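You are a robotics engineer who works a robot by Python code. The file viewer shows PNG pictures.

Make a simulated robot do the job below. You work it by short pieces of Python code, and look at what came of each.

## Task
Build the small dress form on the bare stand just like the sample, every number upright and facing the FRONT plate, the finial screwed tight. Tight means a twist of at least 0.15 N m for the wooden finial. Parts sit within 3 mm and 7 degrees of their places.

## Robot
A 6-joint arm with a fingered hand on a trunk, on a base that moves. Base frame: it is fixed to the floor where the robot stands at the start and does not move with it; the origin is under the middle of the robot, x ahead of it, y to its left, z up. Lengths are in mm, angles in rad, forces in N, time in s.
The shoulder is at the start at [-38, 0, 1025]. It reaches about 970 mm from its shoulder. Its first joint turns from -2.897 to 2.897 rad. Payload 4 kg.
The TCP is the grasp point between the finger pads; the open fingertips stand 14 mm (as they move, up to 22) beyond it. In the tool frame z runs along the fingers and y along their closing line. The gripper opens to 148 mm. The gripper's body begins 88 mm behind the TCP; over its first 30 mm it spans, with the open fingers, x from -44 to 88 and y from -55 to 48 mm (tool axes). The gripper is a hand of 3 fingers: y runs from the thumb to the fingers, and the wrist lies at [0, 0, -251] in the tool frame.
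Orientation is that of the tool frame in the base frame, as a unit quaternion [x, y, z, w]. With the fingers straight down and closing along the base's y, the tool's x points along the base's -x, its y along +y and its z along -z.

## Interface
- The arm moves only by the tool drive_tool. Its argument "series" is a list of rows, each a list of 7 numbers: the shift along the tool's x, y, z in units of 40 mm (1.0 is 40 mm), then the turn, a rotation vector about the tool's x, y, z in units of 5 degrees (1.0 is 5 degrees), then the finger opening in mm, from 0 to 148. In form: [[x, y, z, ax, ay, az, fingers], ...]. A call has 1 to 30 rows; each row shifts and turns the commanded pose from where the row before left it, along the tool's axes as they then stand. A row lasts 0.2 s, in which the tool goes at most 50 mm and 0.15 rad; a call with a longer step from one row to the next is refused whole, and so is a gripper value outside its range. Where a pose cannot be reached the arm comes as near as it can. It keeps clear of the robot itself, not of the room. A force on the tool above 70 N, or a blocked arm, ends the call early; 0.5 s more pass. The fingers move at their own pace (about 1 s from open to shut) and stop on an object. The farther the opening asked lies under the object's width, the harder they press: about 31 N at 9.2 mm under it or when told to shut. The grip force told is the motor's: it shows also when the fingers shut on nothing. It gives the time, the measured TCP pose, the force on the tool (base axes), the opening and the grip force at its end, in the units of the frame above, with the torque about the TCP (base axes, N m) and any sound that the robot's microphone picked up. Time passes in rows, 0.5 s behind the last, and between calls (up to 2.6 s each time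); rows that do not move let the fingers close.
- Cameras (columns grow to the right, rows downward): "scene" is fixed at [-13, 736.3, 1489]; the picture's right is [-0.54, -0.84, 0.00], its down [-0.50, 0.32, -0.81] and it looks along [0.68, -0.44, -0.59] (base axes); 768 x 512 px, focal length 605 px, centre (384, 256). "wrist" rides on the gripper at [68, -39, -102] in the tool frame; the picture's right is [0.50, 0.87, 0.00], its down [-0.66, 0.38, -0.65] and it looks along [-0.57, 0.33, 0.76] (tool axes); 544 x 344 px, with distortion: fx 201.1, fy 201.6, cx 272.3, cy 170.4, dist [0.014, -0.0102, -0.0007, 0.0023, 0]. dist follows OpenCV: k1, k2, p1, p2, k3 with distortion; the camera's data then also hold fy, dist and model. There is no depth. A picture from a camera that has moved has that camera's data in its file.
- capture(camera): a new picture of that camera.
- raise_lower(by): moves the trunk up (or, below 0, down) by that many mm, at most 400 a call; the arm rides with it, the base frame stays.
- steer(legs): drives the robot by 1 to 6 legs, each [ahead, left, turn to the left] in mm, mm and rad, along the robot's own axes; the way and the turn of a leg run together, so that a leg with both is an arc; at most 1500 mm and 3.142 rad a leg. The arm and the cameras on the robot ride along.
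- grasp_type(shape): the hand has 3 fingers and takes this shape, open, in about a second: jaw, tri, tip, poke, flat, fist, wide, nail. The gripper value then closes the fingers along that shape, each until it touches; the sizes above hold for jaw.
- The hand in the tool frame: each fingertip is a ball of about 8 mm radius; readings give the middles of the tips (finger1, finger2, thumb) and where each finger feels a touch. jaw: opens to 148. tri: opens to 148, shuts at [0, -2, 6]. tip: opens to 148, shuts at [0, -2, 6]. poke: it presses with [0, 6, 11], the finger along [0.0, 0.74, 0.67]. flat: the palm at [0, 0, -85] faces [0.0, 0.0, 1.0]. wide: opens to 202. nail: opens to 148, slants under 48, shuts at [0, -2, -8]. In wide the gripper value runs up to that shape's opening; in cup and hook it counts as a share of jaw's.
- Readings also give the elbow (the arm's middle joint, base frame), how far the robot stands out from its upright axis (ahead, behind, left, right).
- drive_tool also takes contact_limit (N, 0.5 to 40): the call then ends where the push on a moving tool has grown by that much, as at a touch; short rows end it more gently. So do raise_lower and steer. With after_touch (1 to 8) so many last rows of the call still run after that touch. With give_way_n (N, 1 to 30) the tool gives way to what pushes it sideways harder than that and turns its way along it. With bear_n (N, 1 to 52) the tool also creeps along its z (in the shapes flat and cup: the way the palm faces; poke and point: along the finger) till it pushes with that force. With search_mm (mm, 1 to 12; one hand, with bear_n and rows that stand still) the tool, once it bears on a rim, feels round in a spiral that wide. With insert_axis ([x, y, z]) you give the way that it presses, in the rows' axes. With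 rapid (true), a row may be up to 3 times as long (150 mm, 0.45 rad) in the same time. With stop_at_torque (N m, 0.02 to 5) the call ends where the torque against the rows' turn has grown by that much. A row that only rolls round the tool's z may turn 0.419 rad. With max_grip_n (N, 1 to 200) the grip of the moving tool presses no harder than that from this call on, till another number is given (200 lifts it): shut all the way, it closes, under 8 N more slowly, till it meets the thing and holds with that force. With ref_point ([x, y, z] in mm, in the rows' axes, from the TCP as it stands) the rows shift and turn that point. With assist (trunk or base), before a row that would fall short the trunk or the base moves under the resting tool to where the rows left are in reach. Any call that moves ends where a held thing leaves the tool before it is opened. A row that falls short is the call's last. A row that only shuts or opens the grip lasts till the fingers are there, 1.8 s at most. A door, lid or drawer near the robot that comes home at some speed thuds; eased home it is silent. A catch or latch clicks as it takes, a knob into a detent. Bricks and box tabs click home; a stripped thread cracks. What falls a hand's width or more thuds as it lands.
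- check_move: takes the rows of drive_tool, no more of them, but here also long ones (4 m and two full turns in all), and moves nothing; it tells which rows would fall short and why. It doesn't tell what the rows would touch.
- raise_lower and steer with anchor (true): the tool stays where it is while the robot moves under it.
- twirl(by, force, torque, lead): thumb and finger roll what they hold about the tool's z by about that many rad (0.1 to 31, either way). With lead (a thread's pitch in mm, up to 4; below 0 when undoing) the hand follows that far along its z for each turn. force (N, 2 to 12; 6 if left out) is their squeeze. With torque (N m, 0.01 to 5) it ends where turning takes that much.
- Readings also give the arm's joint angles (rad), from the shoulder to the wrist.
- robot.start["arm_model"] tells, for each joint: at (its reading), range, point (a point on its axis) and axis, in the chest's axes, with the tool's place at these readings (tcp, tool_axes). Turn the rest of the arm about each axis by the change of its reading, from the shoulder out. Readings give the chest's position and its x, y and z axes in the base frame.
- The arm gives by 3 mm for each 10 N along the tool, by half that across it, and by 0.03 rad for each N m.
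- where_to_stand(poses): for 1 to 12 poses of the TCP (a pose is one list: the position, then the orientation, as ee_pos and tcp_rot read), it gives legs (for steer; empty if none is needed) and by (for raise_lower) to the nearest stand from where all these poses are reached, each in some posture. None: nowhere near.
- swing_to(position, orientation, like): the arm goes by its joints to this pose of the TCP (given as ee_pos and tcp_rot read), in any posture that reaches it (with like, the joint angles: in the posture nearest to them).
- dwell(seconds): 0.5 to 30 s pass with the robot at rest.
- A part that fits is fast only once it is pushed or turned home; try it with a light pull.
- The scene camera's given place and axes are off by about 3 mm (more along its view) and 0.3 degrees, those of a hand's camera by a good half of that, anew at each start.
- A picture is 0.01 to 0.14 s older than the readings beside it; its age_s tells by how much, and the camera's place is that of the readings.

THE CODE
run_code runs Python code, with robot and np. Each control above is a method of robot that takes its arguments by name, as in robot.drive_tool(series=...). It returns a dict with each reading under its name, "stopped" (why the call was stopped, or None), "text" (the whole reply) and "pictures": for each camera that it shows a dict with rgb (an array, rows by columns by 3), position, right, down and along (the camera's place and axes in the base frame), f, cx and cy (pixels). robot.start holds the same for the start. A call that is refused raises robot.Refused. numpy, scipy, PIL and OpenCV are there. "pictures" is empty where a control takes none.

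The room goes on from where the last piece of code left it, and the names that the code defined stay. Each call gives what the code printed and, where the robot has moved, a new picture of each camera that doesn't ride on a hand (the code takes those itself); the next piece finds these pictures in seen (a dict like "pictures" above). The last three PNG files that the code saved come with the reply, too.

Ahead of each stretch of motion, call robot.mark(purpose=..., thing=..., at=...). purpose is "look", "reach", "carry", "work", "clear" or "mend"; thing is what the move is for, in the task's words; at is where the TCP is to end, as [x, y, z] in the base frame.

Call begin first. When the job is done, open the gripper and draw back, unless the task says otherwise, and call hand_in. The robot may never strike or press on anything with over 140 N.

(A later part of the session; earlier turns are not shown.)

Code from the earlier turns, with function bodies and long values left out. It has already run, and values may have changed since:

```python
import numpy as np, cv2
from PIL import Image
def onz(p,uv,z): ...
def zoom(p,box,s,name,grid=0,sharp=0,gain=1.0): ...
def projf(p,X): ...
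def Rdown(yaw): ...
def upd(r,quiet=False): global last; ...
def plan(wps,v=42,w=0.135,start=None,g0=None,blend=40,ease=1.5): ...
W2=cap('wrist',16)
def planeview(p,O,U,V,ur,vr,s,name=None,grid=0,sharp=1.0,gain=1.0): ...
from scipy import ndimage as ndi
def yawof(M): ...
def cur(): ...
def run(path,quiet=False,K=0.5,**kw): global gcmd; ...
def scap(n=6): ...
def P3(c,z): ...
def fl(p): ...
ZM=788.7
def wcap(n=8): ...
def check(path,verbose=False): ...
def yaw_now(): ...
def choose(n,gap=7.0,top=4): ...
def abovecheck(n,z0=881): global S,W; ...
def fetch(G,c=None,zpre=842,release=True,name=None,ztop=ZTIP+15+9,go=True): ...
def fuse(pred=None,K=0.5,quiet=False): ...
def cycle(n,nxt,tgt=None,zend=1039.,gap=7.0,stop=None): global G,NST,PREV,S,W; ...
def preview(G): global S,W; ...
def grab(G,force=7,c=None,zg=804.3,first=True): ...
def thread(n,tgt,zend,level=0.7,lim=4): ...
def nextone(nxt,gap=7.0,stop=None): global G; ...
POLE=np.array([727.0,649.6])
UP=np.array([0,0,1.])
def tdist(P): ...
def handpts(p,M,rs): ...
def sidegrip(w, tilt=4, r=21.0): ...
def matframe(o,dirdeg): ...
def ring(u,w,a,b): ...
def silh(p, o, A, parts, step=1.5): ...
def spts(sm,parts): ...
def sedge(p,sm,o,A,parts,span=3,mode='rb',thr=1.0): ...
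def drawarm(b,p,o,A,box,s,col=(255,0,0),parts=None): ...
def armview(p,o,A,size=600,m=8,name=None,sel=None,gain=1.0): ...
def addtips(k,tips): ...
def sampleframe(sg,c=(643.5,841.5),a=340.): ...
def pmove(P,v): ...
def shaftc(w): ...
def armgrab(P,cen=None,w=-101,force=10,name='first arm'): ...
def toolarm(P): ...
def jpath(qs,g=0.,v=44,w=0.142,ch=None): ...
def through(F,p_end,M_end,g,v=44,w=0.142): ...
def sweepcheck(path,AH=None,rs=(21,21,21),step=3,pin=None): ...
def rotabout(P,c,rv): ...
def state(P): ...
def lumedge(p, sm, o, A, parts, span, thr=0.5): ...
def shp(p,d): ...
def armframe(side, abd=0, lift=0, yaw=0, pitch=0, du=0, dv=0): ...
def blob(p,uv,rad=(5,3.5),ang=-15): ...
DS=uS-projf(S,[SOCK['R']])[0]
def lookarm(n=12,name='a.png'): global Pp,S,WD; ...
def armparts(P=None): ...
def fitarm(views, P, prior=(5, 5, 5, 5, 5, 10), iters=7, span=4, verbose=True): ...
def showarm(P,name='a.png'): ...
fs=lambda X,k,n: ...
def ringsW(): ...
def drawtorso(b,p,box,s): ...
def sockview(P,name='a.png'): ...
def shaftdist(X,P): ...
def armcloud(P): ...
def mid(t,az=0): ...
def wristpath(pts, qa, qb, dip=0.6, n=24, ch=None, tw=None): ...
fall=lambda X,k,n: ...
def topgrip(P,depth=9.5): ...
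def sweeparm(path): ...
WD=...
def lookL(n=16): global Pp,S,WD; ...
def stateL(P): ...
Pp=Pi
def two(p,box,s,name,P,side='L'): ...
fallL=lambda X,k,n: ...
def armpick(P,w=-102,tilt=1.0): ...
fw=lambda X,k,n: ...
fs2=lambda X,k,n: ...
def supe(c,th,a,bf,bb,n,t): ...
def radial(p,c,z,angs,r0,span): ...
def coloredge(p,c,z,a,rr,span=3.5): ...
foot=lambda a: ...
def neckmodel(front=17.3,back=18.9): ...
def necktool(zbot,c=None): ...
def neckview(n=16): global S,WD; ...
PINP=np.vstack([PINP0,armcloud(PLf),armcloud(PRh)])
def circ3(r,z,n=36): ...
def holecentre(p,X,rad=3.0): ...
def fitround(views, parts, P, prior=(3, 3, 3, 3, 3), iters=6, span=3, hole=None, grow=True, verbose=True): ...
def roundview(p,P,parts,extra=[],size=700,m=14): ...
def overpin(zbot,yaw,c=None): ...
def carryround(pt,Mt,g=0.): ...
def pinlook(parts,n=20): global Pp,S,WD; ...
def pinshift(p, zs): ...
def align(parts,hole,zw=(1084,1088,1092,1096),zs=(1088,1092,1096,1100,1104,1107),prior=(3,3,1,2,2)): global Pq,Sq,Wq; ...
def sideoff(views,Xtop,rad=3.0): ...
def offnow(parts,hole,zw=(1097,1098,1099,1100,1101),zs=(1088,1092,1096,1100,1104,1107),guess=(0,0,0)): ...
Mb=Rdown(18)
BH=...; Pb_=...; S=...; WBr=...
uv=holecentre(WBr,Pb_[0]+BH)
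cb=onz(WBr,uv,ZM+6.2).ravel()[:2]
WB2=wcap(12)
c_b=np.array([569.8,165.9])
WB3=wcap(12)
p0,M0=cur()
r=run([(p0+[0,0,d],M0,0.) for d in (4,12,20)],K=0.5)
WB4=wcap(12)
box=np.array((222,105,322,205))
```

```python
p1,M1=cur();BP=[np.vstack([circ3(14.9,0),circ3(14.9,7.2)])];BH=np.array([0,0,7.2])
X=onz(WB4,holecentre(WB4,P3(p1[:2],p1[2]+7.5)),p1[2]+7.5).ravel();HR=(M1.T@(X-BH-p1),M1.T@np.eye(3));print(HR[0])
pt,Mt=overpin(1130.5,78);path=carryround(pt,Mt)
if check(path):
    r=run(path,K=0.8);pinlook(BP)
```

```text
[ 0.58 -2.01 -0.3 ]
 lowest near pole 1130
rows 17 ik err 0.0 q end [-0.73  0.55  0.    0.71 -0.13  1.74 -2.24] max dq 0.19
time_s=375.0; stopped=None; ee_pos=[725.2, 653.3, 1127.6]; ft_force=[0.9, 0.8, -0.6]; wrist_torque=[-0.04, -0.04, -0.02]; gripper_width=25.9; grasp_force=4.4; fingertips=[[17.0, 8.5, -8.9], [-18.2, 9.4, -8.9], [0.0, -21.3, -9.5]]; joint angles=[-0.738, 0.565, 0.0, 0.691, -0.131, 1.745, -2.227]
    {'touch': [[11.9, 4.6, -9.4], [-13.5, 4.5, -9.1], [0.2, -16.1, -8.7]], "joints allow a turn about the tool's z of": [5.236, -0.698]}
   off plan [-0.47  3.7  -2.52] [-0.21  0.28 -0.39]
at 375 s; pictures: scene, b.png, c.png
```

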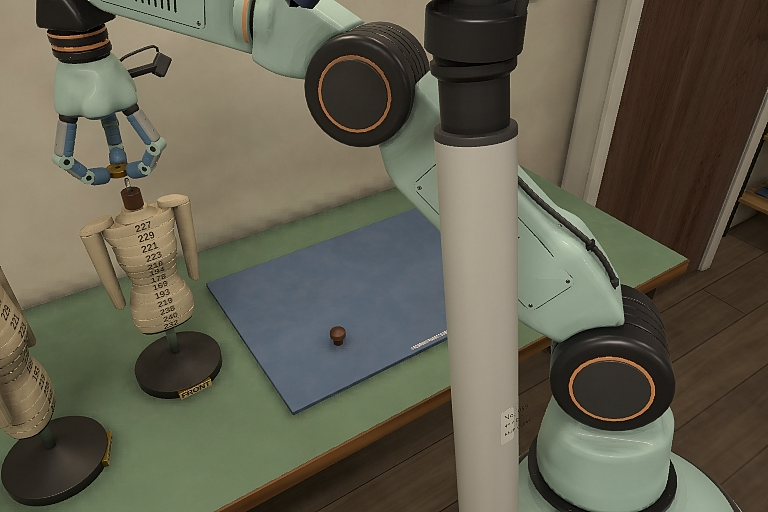

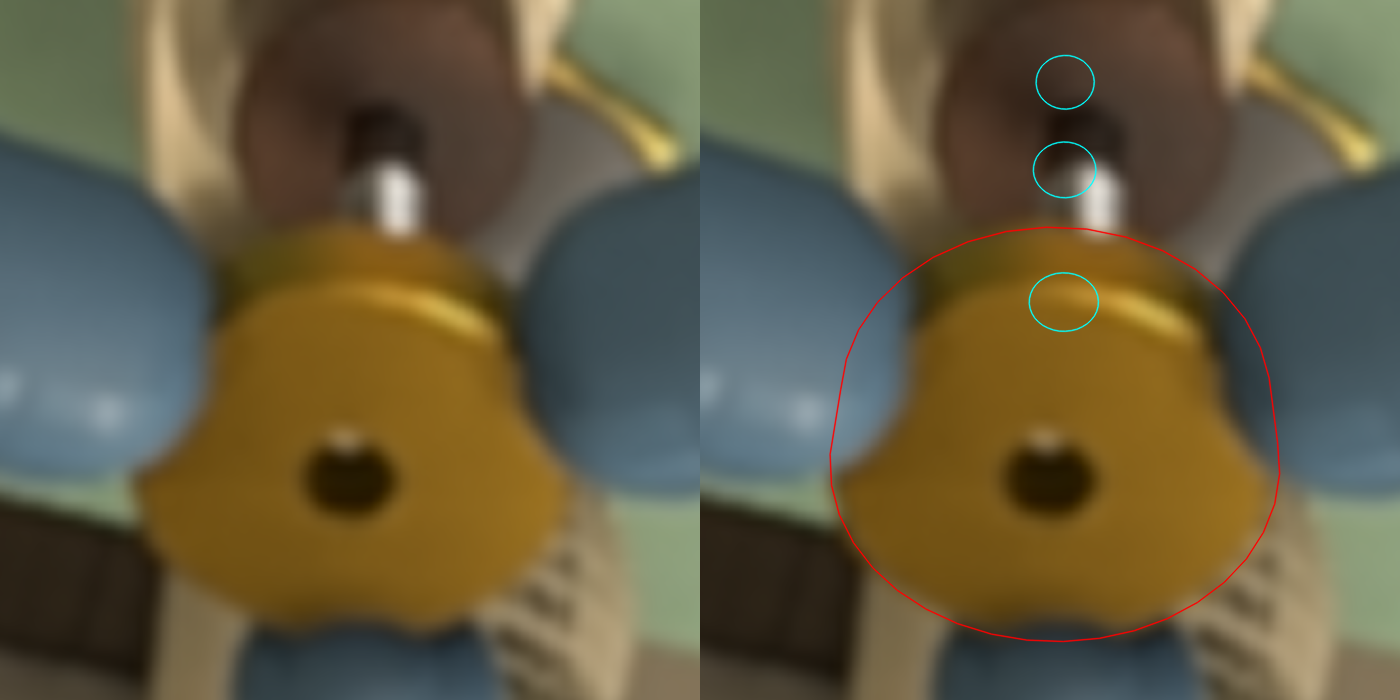

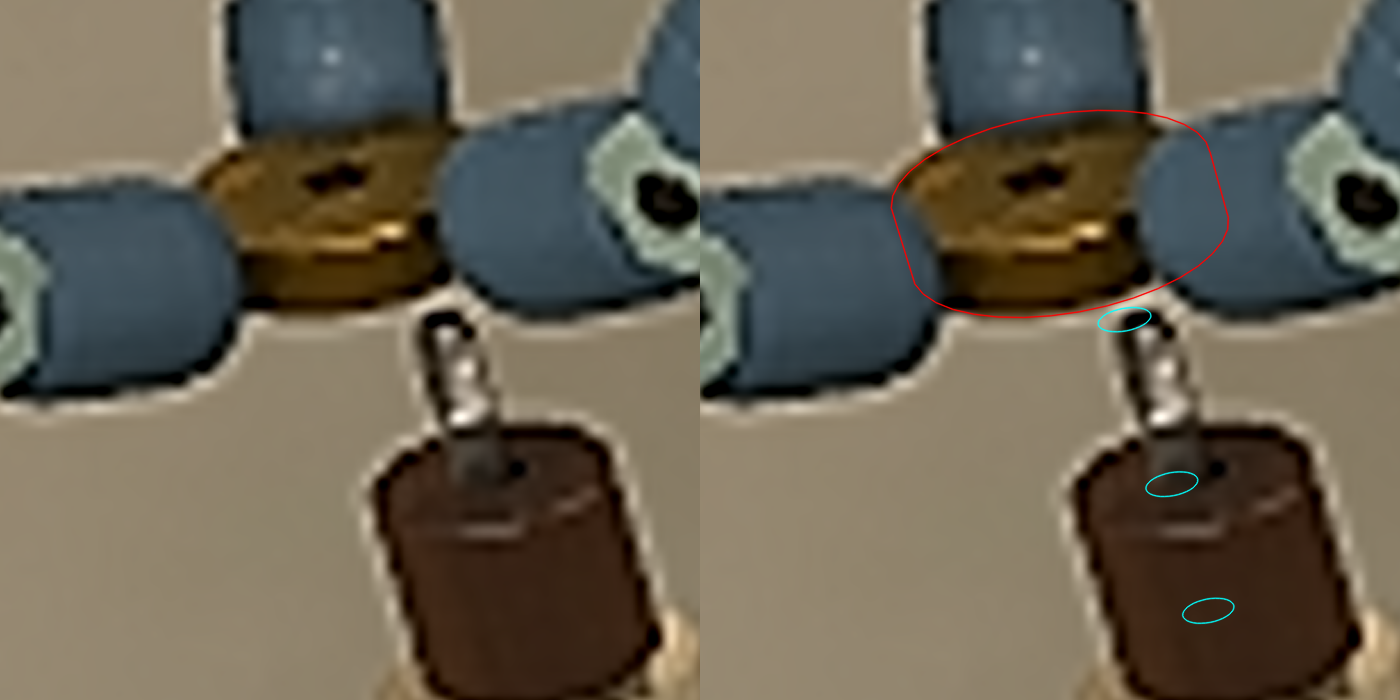

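```python
def wristpin(z=1101.0):
    # camera moved sideways so that the pin's foot in the wooden neck fits
    u=projf(WD,np.array([P3(POLE,z)]))[0];G=WD['rgb'].astype(float)[...,0];r0=int(round(u[1]));c0=int(round(u[0]))
    best=None
    for row in range(r0-6,r0+1):
        prof=G[row,c0-8:c0+9];
        if best is None or prof[3:-3].min()<best[0]: best=(prof[3:-3].min(),row,prof)
    _,row,prof=best;bg=np.linspace(prof[:2].mean(),prof[-2:].mean(),17);w=np.clip(bg-prof-0.3*(bg-prof).max(),0,None);uc=c0-8+(w*np.arange(17)).sum()/w.sum()
    d=POLE-WD['position'][:2];d/=np.linalg.norm(d);n=np.array([-d[1],d[0]]);e=(onz(WD,np.array([uc,row]),z).ravel()[:2]-POLE)@n;print('   pin foot at col %.2f row %d: %.2f mm'%(uc,row,e),prof.round())
    q=dict(WD);q['position']=WD['position']-np.r_[e*n,0];return q
DSP=np.array([0.41,-0.12])
def findhole(p,X,rad=5):
    u=projf(p,np.array([X]))[0].round().astype(int);G=ndi.gaussian_filter(p['rgb'].astype(float).sum(2),1.0)[u[1]-rad+2:u[1]+rad-1,u[0]-rad:u[0]+rad+1];k=np.unravel_index(G.argmin(),G.shape)
    uv=np.array([u[0]-rad+k[1],u[1]-rad+2+k[0]],float);return holecentre(p,onz(p,uv,X[2]).ravel(),rad=2.6)
Xt=Pp[0]+Pp[1]@BH;uw=findhole(WD,Xt);us=findhole(S,Xt+[0,2,0],4);print(uw,us)
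off=sideoff([(wristpin(),uw),(shp(S,DSP),us)],Xt);print(off)
```

```text
[269.45 163.89] [117.66 166.23]
   pin foot at col 272.04 row 125: 0.66 mm [73. 69. 64. 60. 58. 54. 45. 35. 31. 33. 36. 40. 45. 49. 56. 67. 74.]
   side -1.51 mm along az -162, height at the pin 1139.6
   side 4.27 mm along az 83, height at the pin 1136.4
[0.21 4.27]
at 375 s; pictures: none, as the robot has not moved
```

```python
def wristwood(z=1098.5,R_=11.7):
    # camera moved sideways so that the wooden neck's two edges fit
    d=POLE-WD['position'][:2];d/=np.linalg.norm(d);n=np.array([-d[1],d[0]]);es=[]
    for al in (-5,-3.5,-2):
        w=np.sqrt(R_**2-al**2);e=[]
        for sg in (1,-1):
            s=np.arange(w-4,w+4,0.05);uv=projf(WD,np.c_[POLE+al*d+sg*s[:,None]*n,np.full(len(s),z)]).astype(np.float32)
            I=cv2.remap(WD['rgb'].astype(np.float32),uv[None,:,0],uv[None,:,1],cv2.INTER_CUBIC)[0].sum(1);k=ndi.gaussian_filter1d(I,8,order=1)[10:-10].argmax();e.append(s[10+k])
        es.append(((e[0]-e[1])/2,(e[0]+e[1])/2-w))
    es=np.array(es);print('   wood',es.round(2).tolist());e=np.median(es[:,0]);q=dict(WD);q['position']=WD['position']-np.r_[e*n,0];return q
off=sideoff([(wristwood(),uw),(shp(S,DSP),us)],Xt);print(off)
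p0,M0=cur();d=np.array([-1.1,-4.2,-4.5]);r=run([(p0+d*[0.6,0.6,0.35],M0,0.),(p0+d,M0,0.)],K=0.0)
pinlook(BP);Xt=Pp[0]+Pp[1]@BH;uw=findhole(WD,Xt);us=findhole(S,Xt+[0,2,0],4);print(uw,us)
off=sideoff([(wristwood(),uw),(shp(S,DSP),us)],Xt);print(off)
```

```text
wood [[1.2, 0.9], [1.55, 0.95], [1.5, 0.7]]
   side -2.35 mm along az -162, height at the pin 1139.6
   side 4.27 mm along az 83, height at the pin 1136.4
[1.08 4.17]
time_s=375.7; stopped=None; ee_pos=[723.1, 649.7, 1123.8]; ft_force=[-0.7, -0.7, -0.4]; wrist_torque=[0.01, -0.01, 0.01]; gripper_width=25.9; grasp_force=4.7; fingertips=[[17.0, 8.5, -8.9], [-18.2, 9.4, -8.9], [0.0, -21.3, -9.5]]; joint angles=[-0.733, 0.536, 0.0, 0.756, -0.127, 1.71, -2.227]
    {'touch': [[12.9, 4.6, -8.8], [-13.3, 5.7, -9.8], [-0.4, -16.2, -8.0]], "joints allow a turn about the tool's z of": [5.236, -0.698]}
   off plan [-0.25  0.63  0.49] [ 0.06 -0.08 -0.04]
[269.41 163.85] [122.7  168.67]
   wood [[0.25, 0.65], [0.35, 0.55], [0.37, 0.27]]
   side 1.04 mm along az -164, height at the pin 1130.5
   side -0.56 mm along az 83, height at the pin 1131.9
[-0.95 -0.45]
at 376 s; pictures: scene, b.png, c.png
```

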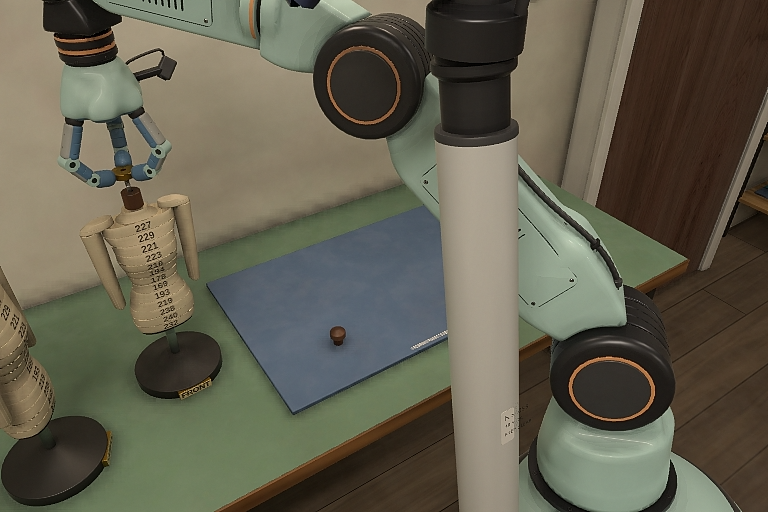

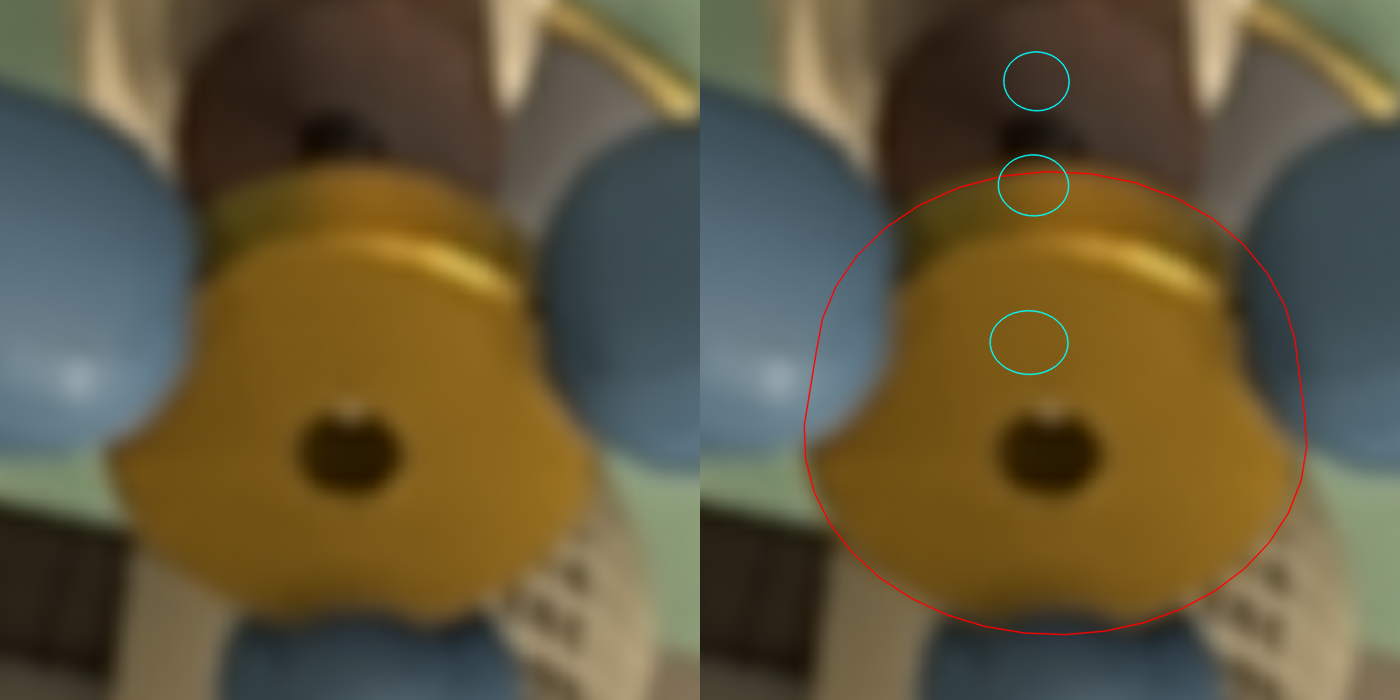

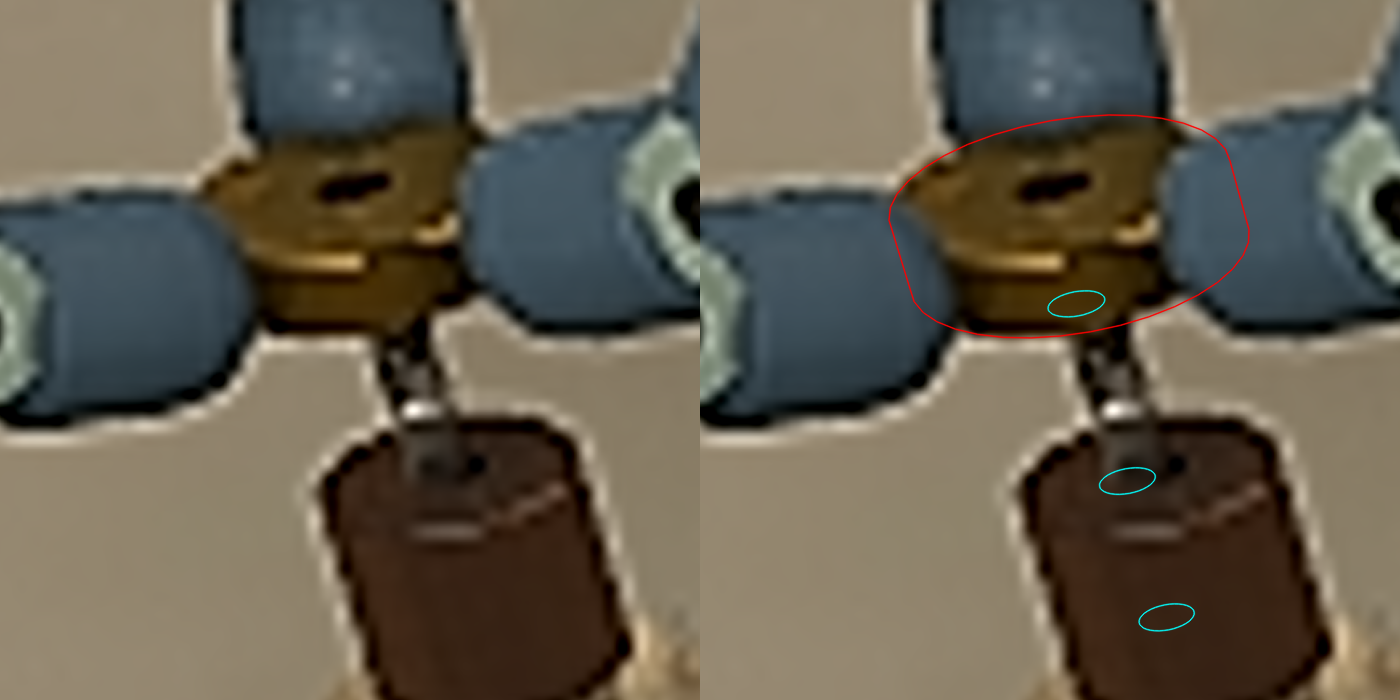

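```python
p0,M0=cur();p1=p0+[0.7,0.4,0]
r=run([(p1-UP*d,M0,0.) for d in (0.8,2.6,4.5,6.5,9,13,17.5,21,23.5,25.5,27)],K=0.3,contact_limit=2.2)
pinlook(BP);print(Pp[0])
```

```text
time_s=378.4; stopped=stopped in row 11: the force on the tool changed by as much as was asked; the commanded pose now lies on the row's line, as far along as the tool got; ee_pos=[725.5, 647.9, 1101.0]; ft_force=[0.4, 0.8, 1.2]; wrist_torque=[0.02, 0.01, 0.01]; gripper_width=26.3; grasp_force=3.7; fingertips=[[17.0, 8.5, -8.9], [-18.3, 9.4, -7.8], [-0.5, -21.3, -8.5]]; joint angles=[-0.724, 0.515, 0.0, 0.86, -0.126, 1.623, -2.234]
    {'touch': [[12.9, 4.9, -9.1], [-12.4, 5.2, -8.8], [-0.8, -16.7, -9.3]], "joints allow a turn about the tool's z of": [5.236, -0.698], 'stopped in row 11': "the force on the tool changed by as much as was asked; the commanded pose now lies on the row's line, as far along as the tool got"}
[ 727.38  647.39 1100.78]
at 378 s; pictures: scene, b.png, c.png
```

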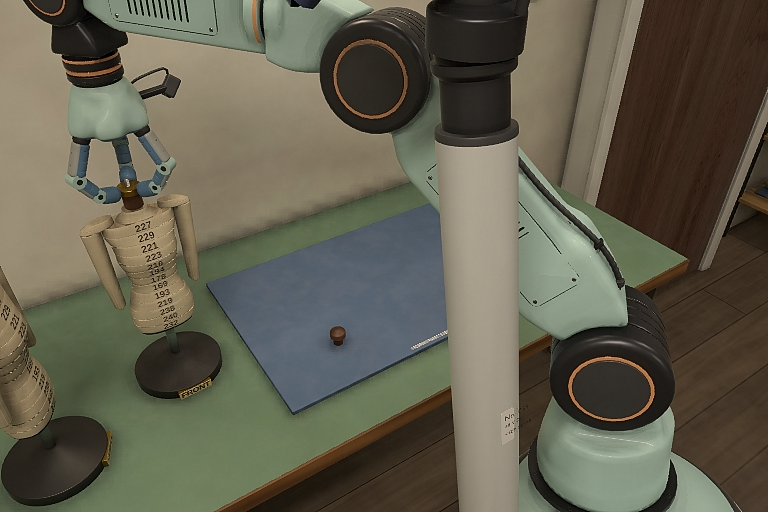

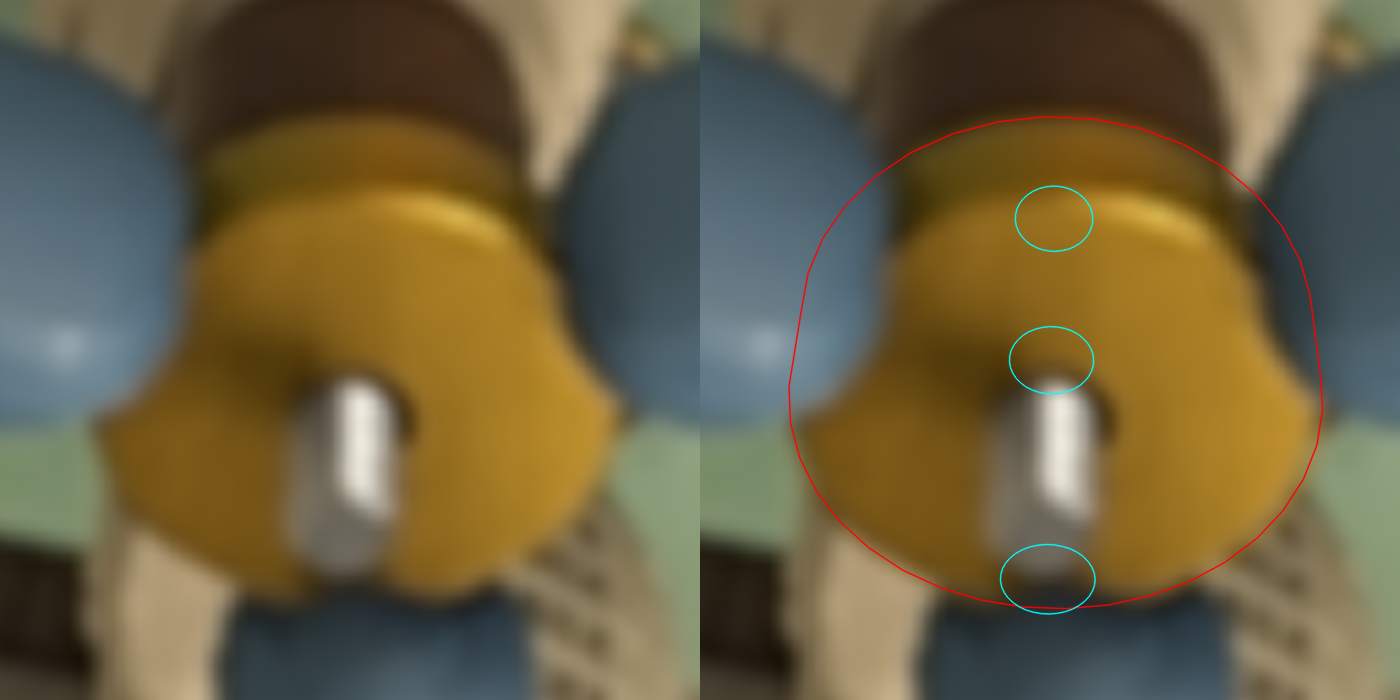

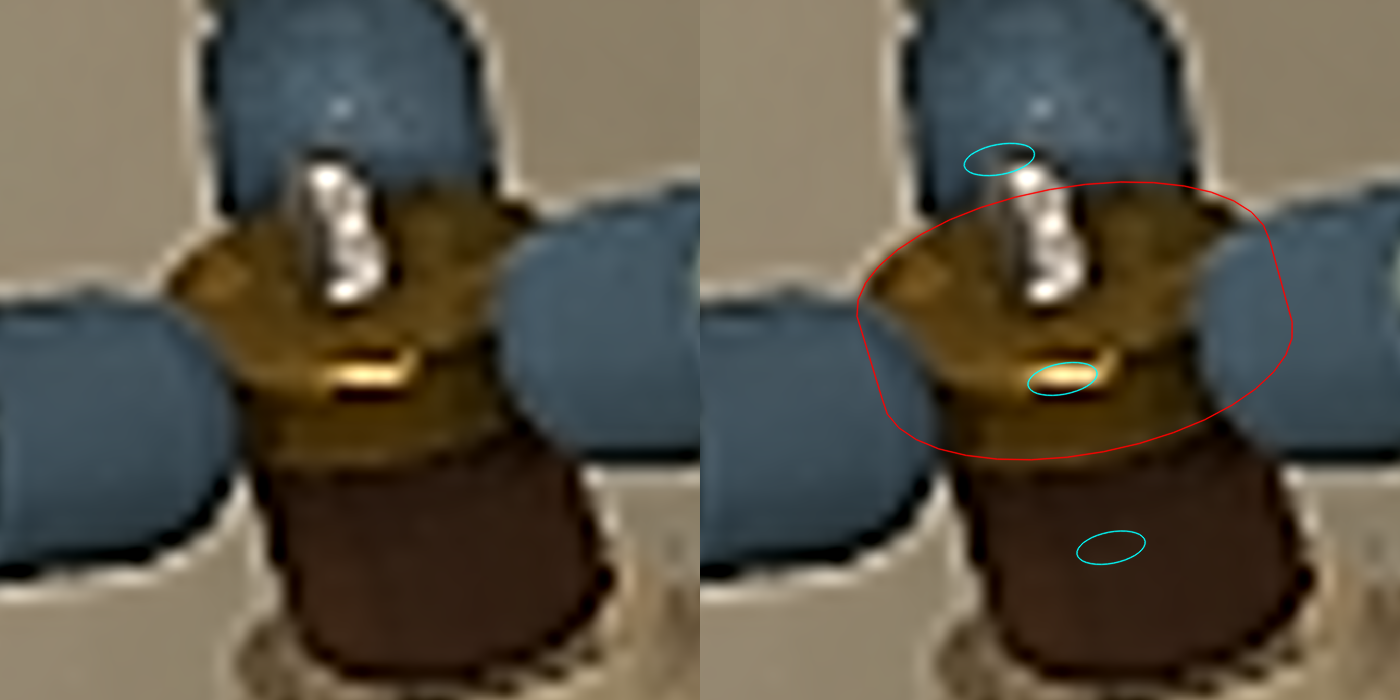

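```python
p0,M0=cur();y0=yawof(M0)
FI=np.array([625,415.]);Mf=Rdown(74);pref=P3(FI,858)
robot.mark(purpose='clear',thing='brass ring',at=fl(p0+[0,0,42]))
r=robot.grasp_type(shape='tip');upd(r);gcmd=148.
wps=[(p0+[0,0,42],M0,130,14),(np.array([690,570,1130.]),Rdown(y0-1),95,50),(P3(FI+[4,10],915),Mf,50,40),(pref,Mf,44)]
path=plan(wps,ease=1.3);ok=check(path)
for p,M,g in path[:8]:
    H=handpts(p,M,(g/2+8,)*3);print(p.round(),round(g),'form %.0f'%(min(tdist(H).min(),np.linalg.norm(H[:,None]-np.vstack([PINP,P3(POLE,0)+circ3(15,1108)]),axis=2).min())-9.3),'sample %.0f'%(np.linalg.norm(H[:,:2]-[643.5,841.5],axis=1).min()))
if ok:
    robot.mark(purpose='reach',thing='finial',at=fl(pref))
    r=run(path,K=0.7)
    WF=wcap(16);S=shp(scap(24),DS);Sring=S;zoom(S,(85,165,185,245),10,'c.png',sharp=0.5)
    u=projf(WF,np.array([P3(FI,805)]))[0].astype(int);a=zoom(WF,(u[0]-35,u[1]-35,u[0]+35,u[1]+35),10,None,sharp=0.5,gain=1.4)
    b=zoom(S,(320,318,355,353),20,None,sharp=0.5,gain=1.4)
    u=projf(W2,np.array([[643.5,841.5,1122.]]))[0].astype(int);c=zoom(W2,(u[0]-25,u[1]-25,u[0]+25,u[1]+25),14,None,sharp=0.7,gain=1.3)[::-1,::-1]
    Image.fromarray(np.hstack([a,b,c])).save('a.png')
```

```text
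time_s=379.3; stopped=None; ee_pos=[725.5, 648.0, 1100.8]; ft_force=[1.0, 0.0, -0.7]; wrist_torque=[0.02, -0.01, -0.01]; gripper_width=140.1; grasp_force=0.1; fingertips=[[67.7, 39.2, 7.5], [-66.8, 37.4, 6.9], [-0.4, -78.2, 8.0]]; joint angles=[-0.724, 0.515, 0.0, 0.862, -0.126, 1.623, -2.234]
rows 12 ik err 0.0 q end [-0.34  0.18  0.    2.14 -0.1   0.65 -2.45] max dq 0.25
[ 726.  648. 1119.] 140 form 36 sample 132
[ 716.  627. 1139.] 120 form 36 sample 155
[ 699.  590. 1131.] 104 form 26 sample 191
[ 685.  558. 1109.] 91 form 38 sample 222
[ 675.  534. 1077.] 84 form 45 sample 245
[ 665.  512. 1043.] 77 form 65 sample 268
[ 656.  489. 1010.] 70 form 80 sample 292
[646. 467. 977.] 63 form 99 sample 316
time_s=382.2; stopped=None; ee_pos=[624.0, 413.1, 857.3]; ft_force=[0.7, 0.7, 0.2]; wrist_torque=[-0.01, 0.0, -0.02]; gripper_width=43.4; grasp_force=0.0; fingertips=[[26.4, 15.0, 5.9], [-25.4, 14.9, 6.9], [-0.5, -30.1, 5.9]]; joint angles=[-0.346, 0.176, 0.0, 2.147, -0.119, 0.642, -2.433]
    {"joints allow a turn about the tool's z of": [5.411, -0.524]}
   off plan [-0.61 -1.93 -0.88] [-0.42 -0.07 -0.1 ]
at 382 s; pictures: scene, c.png
```

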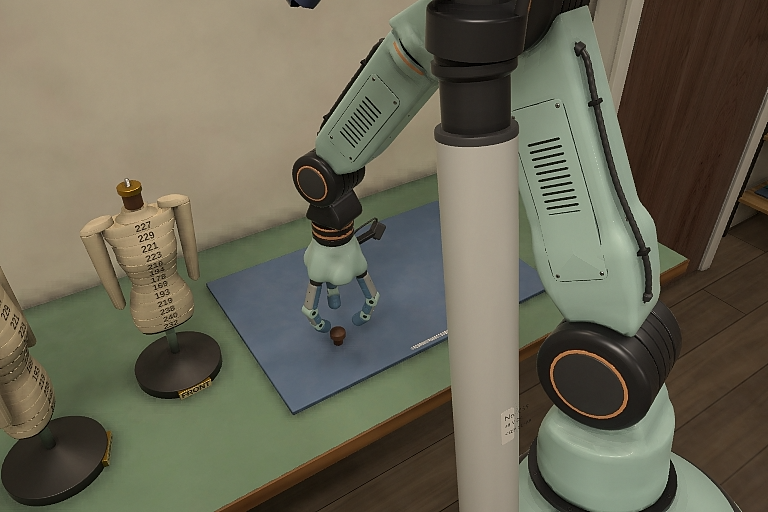

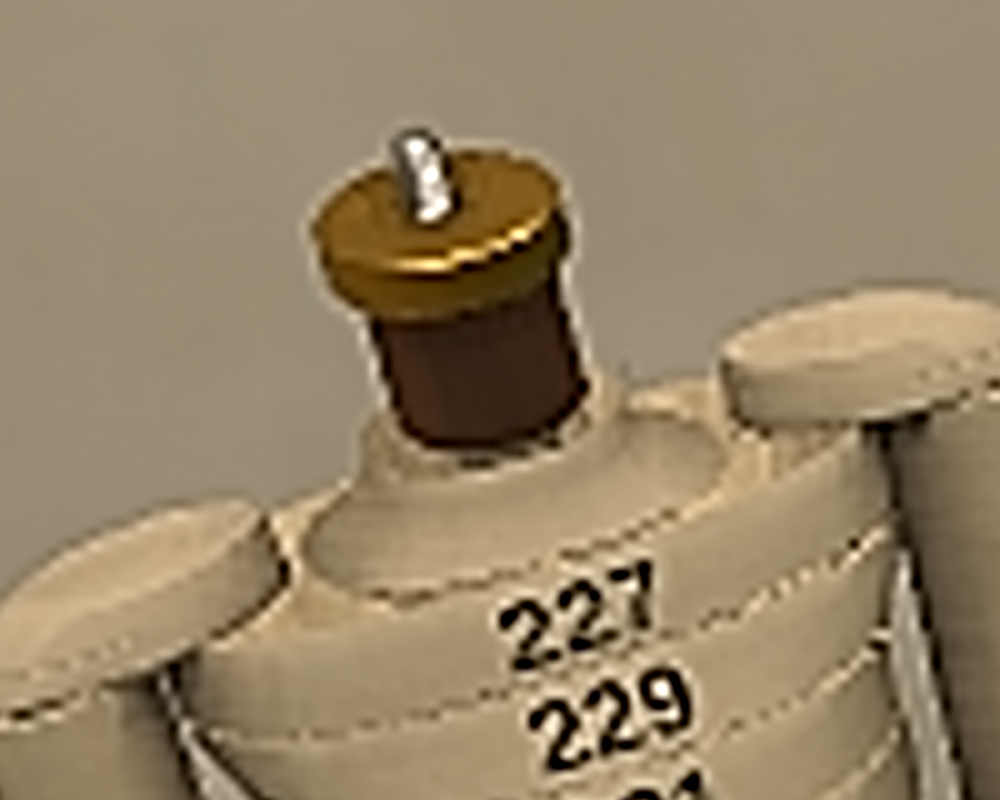

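```python
u=projf(WF,np.array([P3(FI,805)]))[0].astype(int);a=zoom(WF,(u[0]-25,u[1]-25,u[0]+25,u[1]+25),11,None,sharp=0.5,gain=1.4)
b=zoom(S,(325,323,350,348),22,None,sharp=0.5,gain=1.4)
u=projf(W2,np.array([[643.5,841.5,1122.]]))[0].astype(int);c=zoom(W2,(u[0]-25,u[1]-25,u[0]+25,u[1]+25),11,None,sharp=0.7,gain=1.3)[::-1,::-1]
Image.fromarray(np.ascontiguousarray(np.hstack([a,b,c]))).save('a.png')
n_=np.array([-0.889,0.458,0]);d_=np.array([643.5,841.5])-W2['position'][:2];d_/=np.linalg.norm(d_);n_=np.r_[d_[1],-d_[0],0]
planeview(W2,(643.5,841.5,0),n_,UP,(-25,25),(1070,1150),12,'b.png',grid=5,sharp=0.7,gain=1.3);
```

```text
at 382 s; pictures: a.png, b.png
```

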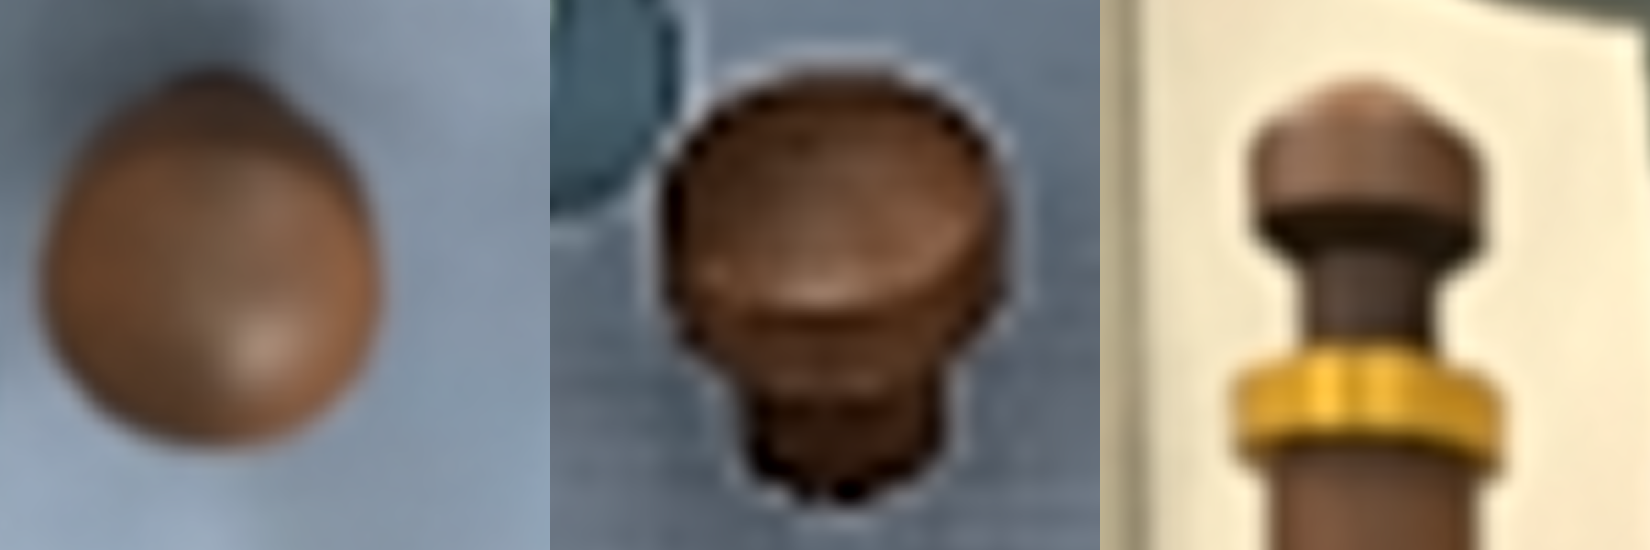

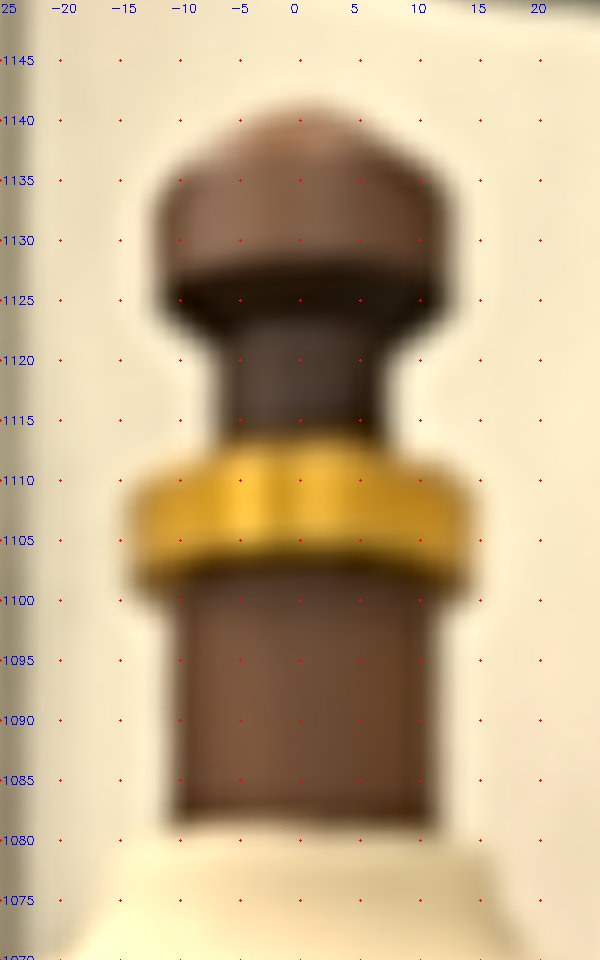

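```python
FP=[np.vstack([circ3(7.7,0),circ3(7.7,13)]),np.vstack([circ3(7.7,12.5),circ3(12.9,16),circ3(12.9,26),circ3(1.5,32.6)])]
Pf_=fitround([(WF,None,0.01)],FP,(P3(FI,ZM),np.eye(3)),prior=(5,5,0.3,0.1,0.1),span=5);print(Pf_[0])
a=roundview(WF,Pf_,FP,size=500)
pf=P3(Pf_[0][:2],815.3)
robot.mark(purpose='reach',thing='finial',at=fl(pf))
r=run(plan([(pf+[0,0,22],Mf,42,5),(pf,Mf,41)],v=12,w=0.06,ease=0.5),contact_limit=2.5,K=0.3)
WF2=wcap(8);Pf2=fitround([(WF2,None,0.01)],FP,Pf_,prior=(5,5,0.5,0.1,0.1),span=4);print(Pf2[0],cur()[0])
b=roundview(WF2,Pf2,FP,size=500);Image.fromarray(np.vstack([a,b])).save('a.png')
```

```text
fit [ 6.28 -2.21 -0.02  0.    0.   -0.4  -0.   -0.  ] [98]
[631.28 412.79 788.68]
time_s=384.4; stopped=None; ee_pos=[631.5, 413.7, 815.5]; ft_force=[-0.2, -0.8, -0.1]; wrist_torque=[-0.01, -0.02, 0.04]; gripper_width=41.5; grasp_force=0.1; fingertips=[[25.2, 14.1, 6.4], [-25.4, 14.9, 6.9], [0.4, -29.3, 5.9]]; joint angles=[-0.328, 0.278, 0.0, 2.147, -0.113, 0.539, -2.447]
    {"joints allow a turn about the tool's z of": [5.411, -0.524]}
   off plan [-0.07  1.5   0.56] [ 0.21  0.12 -0.16]
 fit [-0.19 -2.05 -0.09  0.    0.   -0.46  0.   -0.  ] [132]
[631.09 410.74 788.58] [631.26 413.24 815.47]
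at 384 s; pictures: scene, a.png
```

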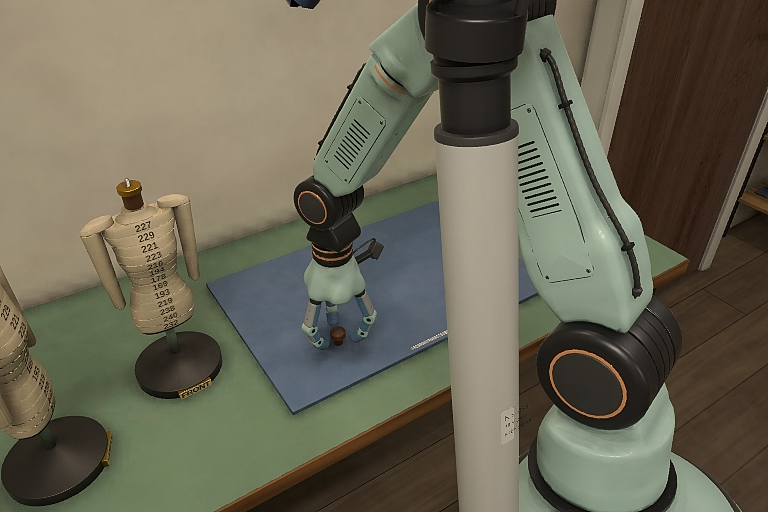

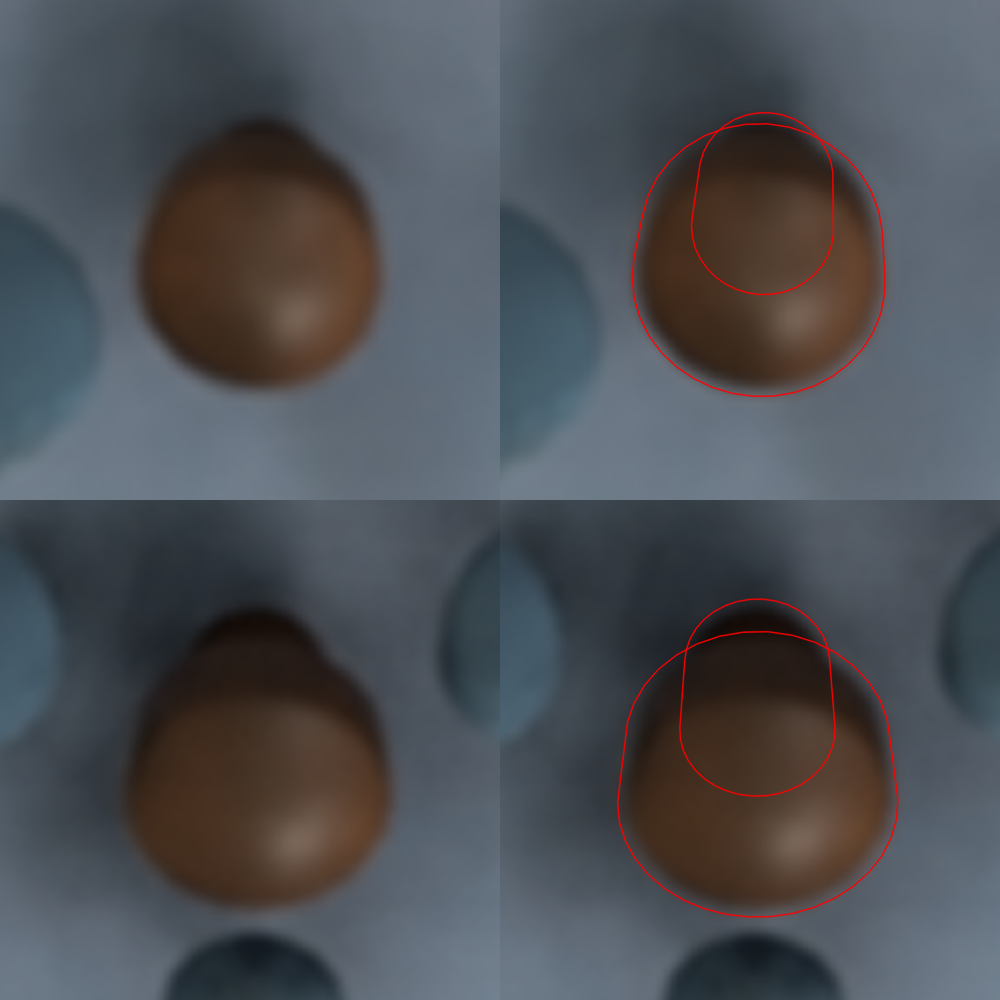

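```python
FP=[np.vstack([circ3(7.3,0),circ3(7.3,13)]),np.vstack([circ3(7.3,12.5),circ3(12.45,16),circ3(12.45,26),circ3(1.5,32.4)])]
p0,M0=cur();p1=P3(Pf2[0][:2]+[0,0.2],p0[2])
r=run([(p1,M0,38.),(p1,M0,0.)],max_grip_n=12,K=0.2)
WF3=wcap(12);Pf3=fitround([(WF3,None,0.01)],FP,Pf2,prior=(3,3,0.5,1,1),span=3);print(Pf3[0],cur()[0],Pf3[1][:,2])
Image.fromarray(roundview(WF3,Pf3,FP)).save('a.png')
```

```text
time_s=385.9; stopped=None; ee_pos=[630.3, 411.9, 815.4]; ft_force=[-0.2, -0.4, -0.2]; wrist_torque=[0.02, 0.0, 0.02]; gripper_width=21.7; grasp_force=11.7; fingertips=[[15.8, 9.6, 5.5], [-16.5, 9.4, 5.2], [-0.3, -16.9, 4.4]]; joint angles=[-0.323, 0.276, 0.0, 2.15, -0.112, 0.538, -2.454]
    {'touch': [[11.2, 6.4, 5.7], [-10.6, 8.1, 6.3], [0.4, -11.7, 5.8]], "joints allow a turn about the tool's z of": [5.411, -0.524]}
   off plan [-0.68  1.69  0.68] [ 0.13  0.02 -0.1 ]
 fit [-0.36 -0.75 -0.05  0.19 -0.24 -0.23 -0.   -0.  ] [48]
[630.73 409.99 788.53] [630.95 411.28 815.61] [-0. -0.  1.]
at 386 s; pictures: scene, a.png
```

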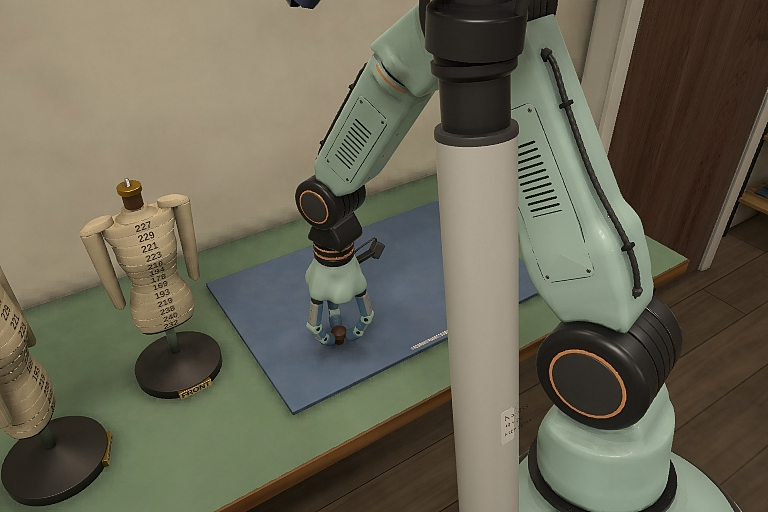

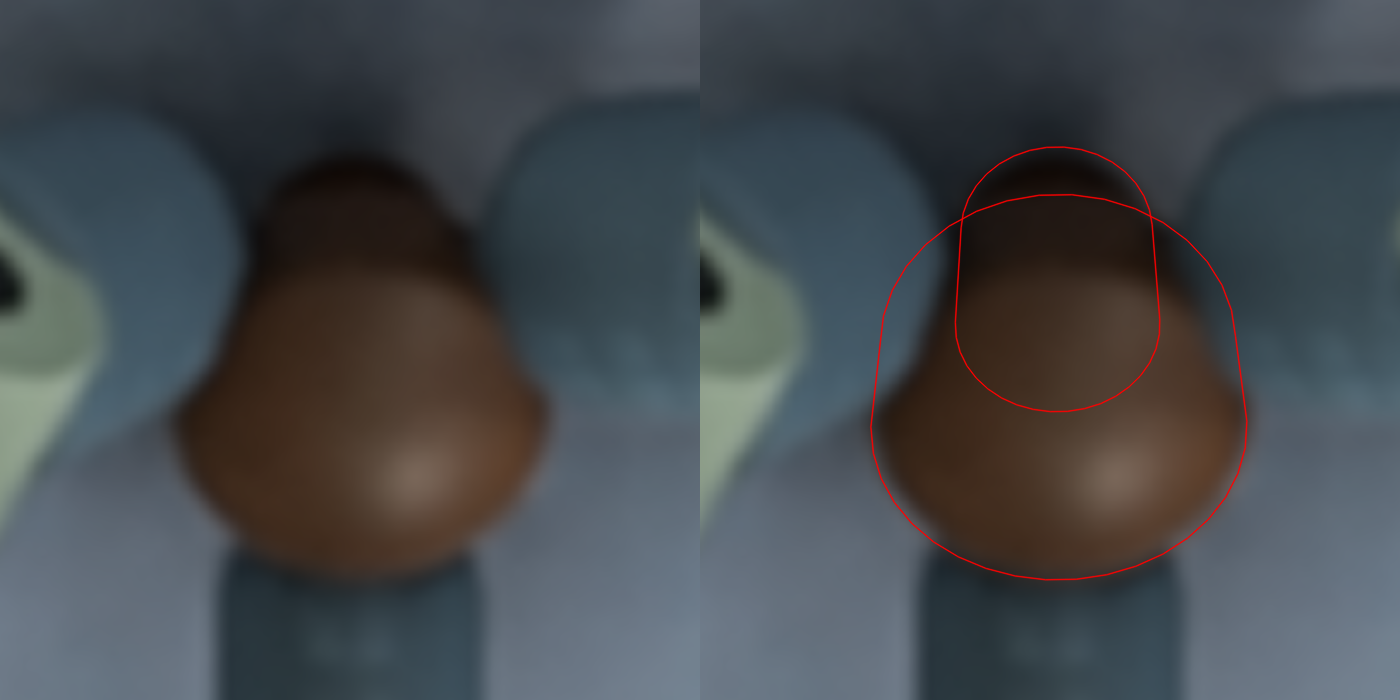

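```python
p0,M0=cur();HR=(M0.T@(Pf3[0]-p0),M0.T@np.eye(3));print(HR[0])
pt,Mt=overpin(1127,96,c=POLE+[0.3,-1.5]);path=carryround(pt,Mt)
if check(path):
    robot.mark(purpose='carry',thing='finial',at=fl(P3(POLE,1143)))
    r=run(path,K=0.8);pinlook(FP)
```

```text
[ 1.33 -0.18 27.07]
 lowest near pole 1154
rows 13 ik err 0.0 q end [-0.73  0.61  0.    0.53 -0.13  1.86 -2.57] max dq 0.23
time_s=389.0; stopped=None; ee_pos=[725.5, 649.8, 1155.3]; ft_force=[0.0, -1.0, 0.0]; wrist_torque=[-0.01, 0.02, 0.0]; gripper_width=21.4; grasp_force=12.4; fingertips=[[16.0, 9.0, 5.2], [-15.1, 9.1, 5.2], [-0.3, -16.9, 4.4]]; joint angles=[-0.738, 0.611, 0.0, 0.525, -0.133, 1.862, -2.559]
    {'touch': [[11.5, 6.3, 6.1], [-11.3, 7.5, 5.7], [0.0, -12.0, 5.4]], "joints allow a turn about the tool's z of": [5.411, -0.349]}
   off plan [-2.05  0.64  1.44] [ 0.02 -0.01 -0.34]
at 389 s; pictures: scene, b.png, c.png
```

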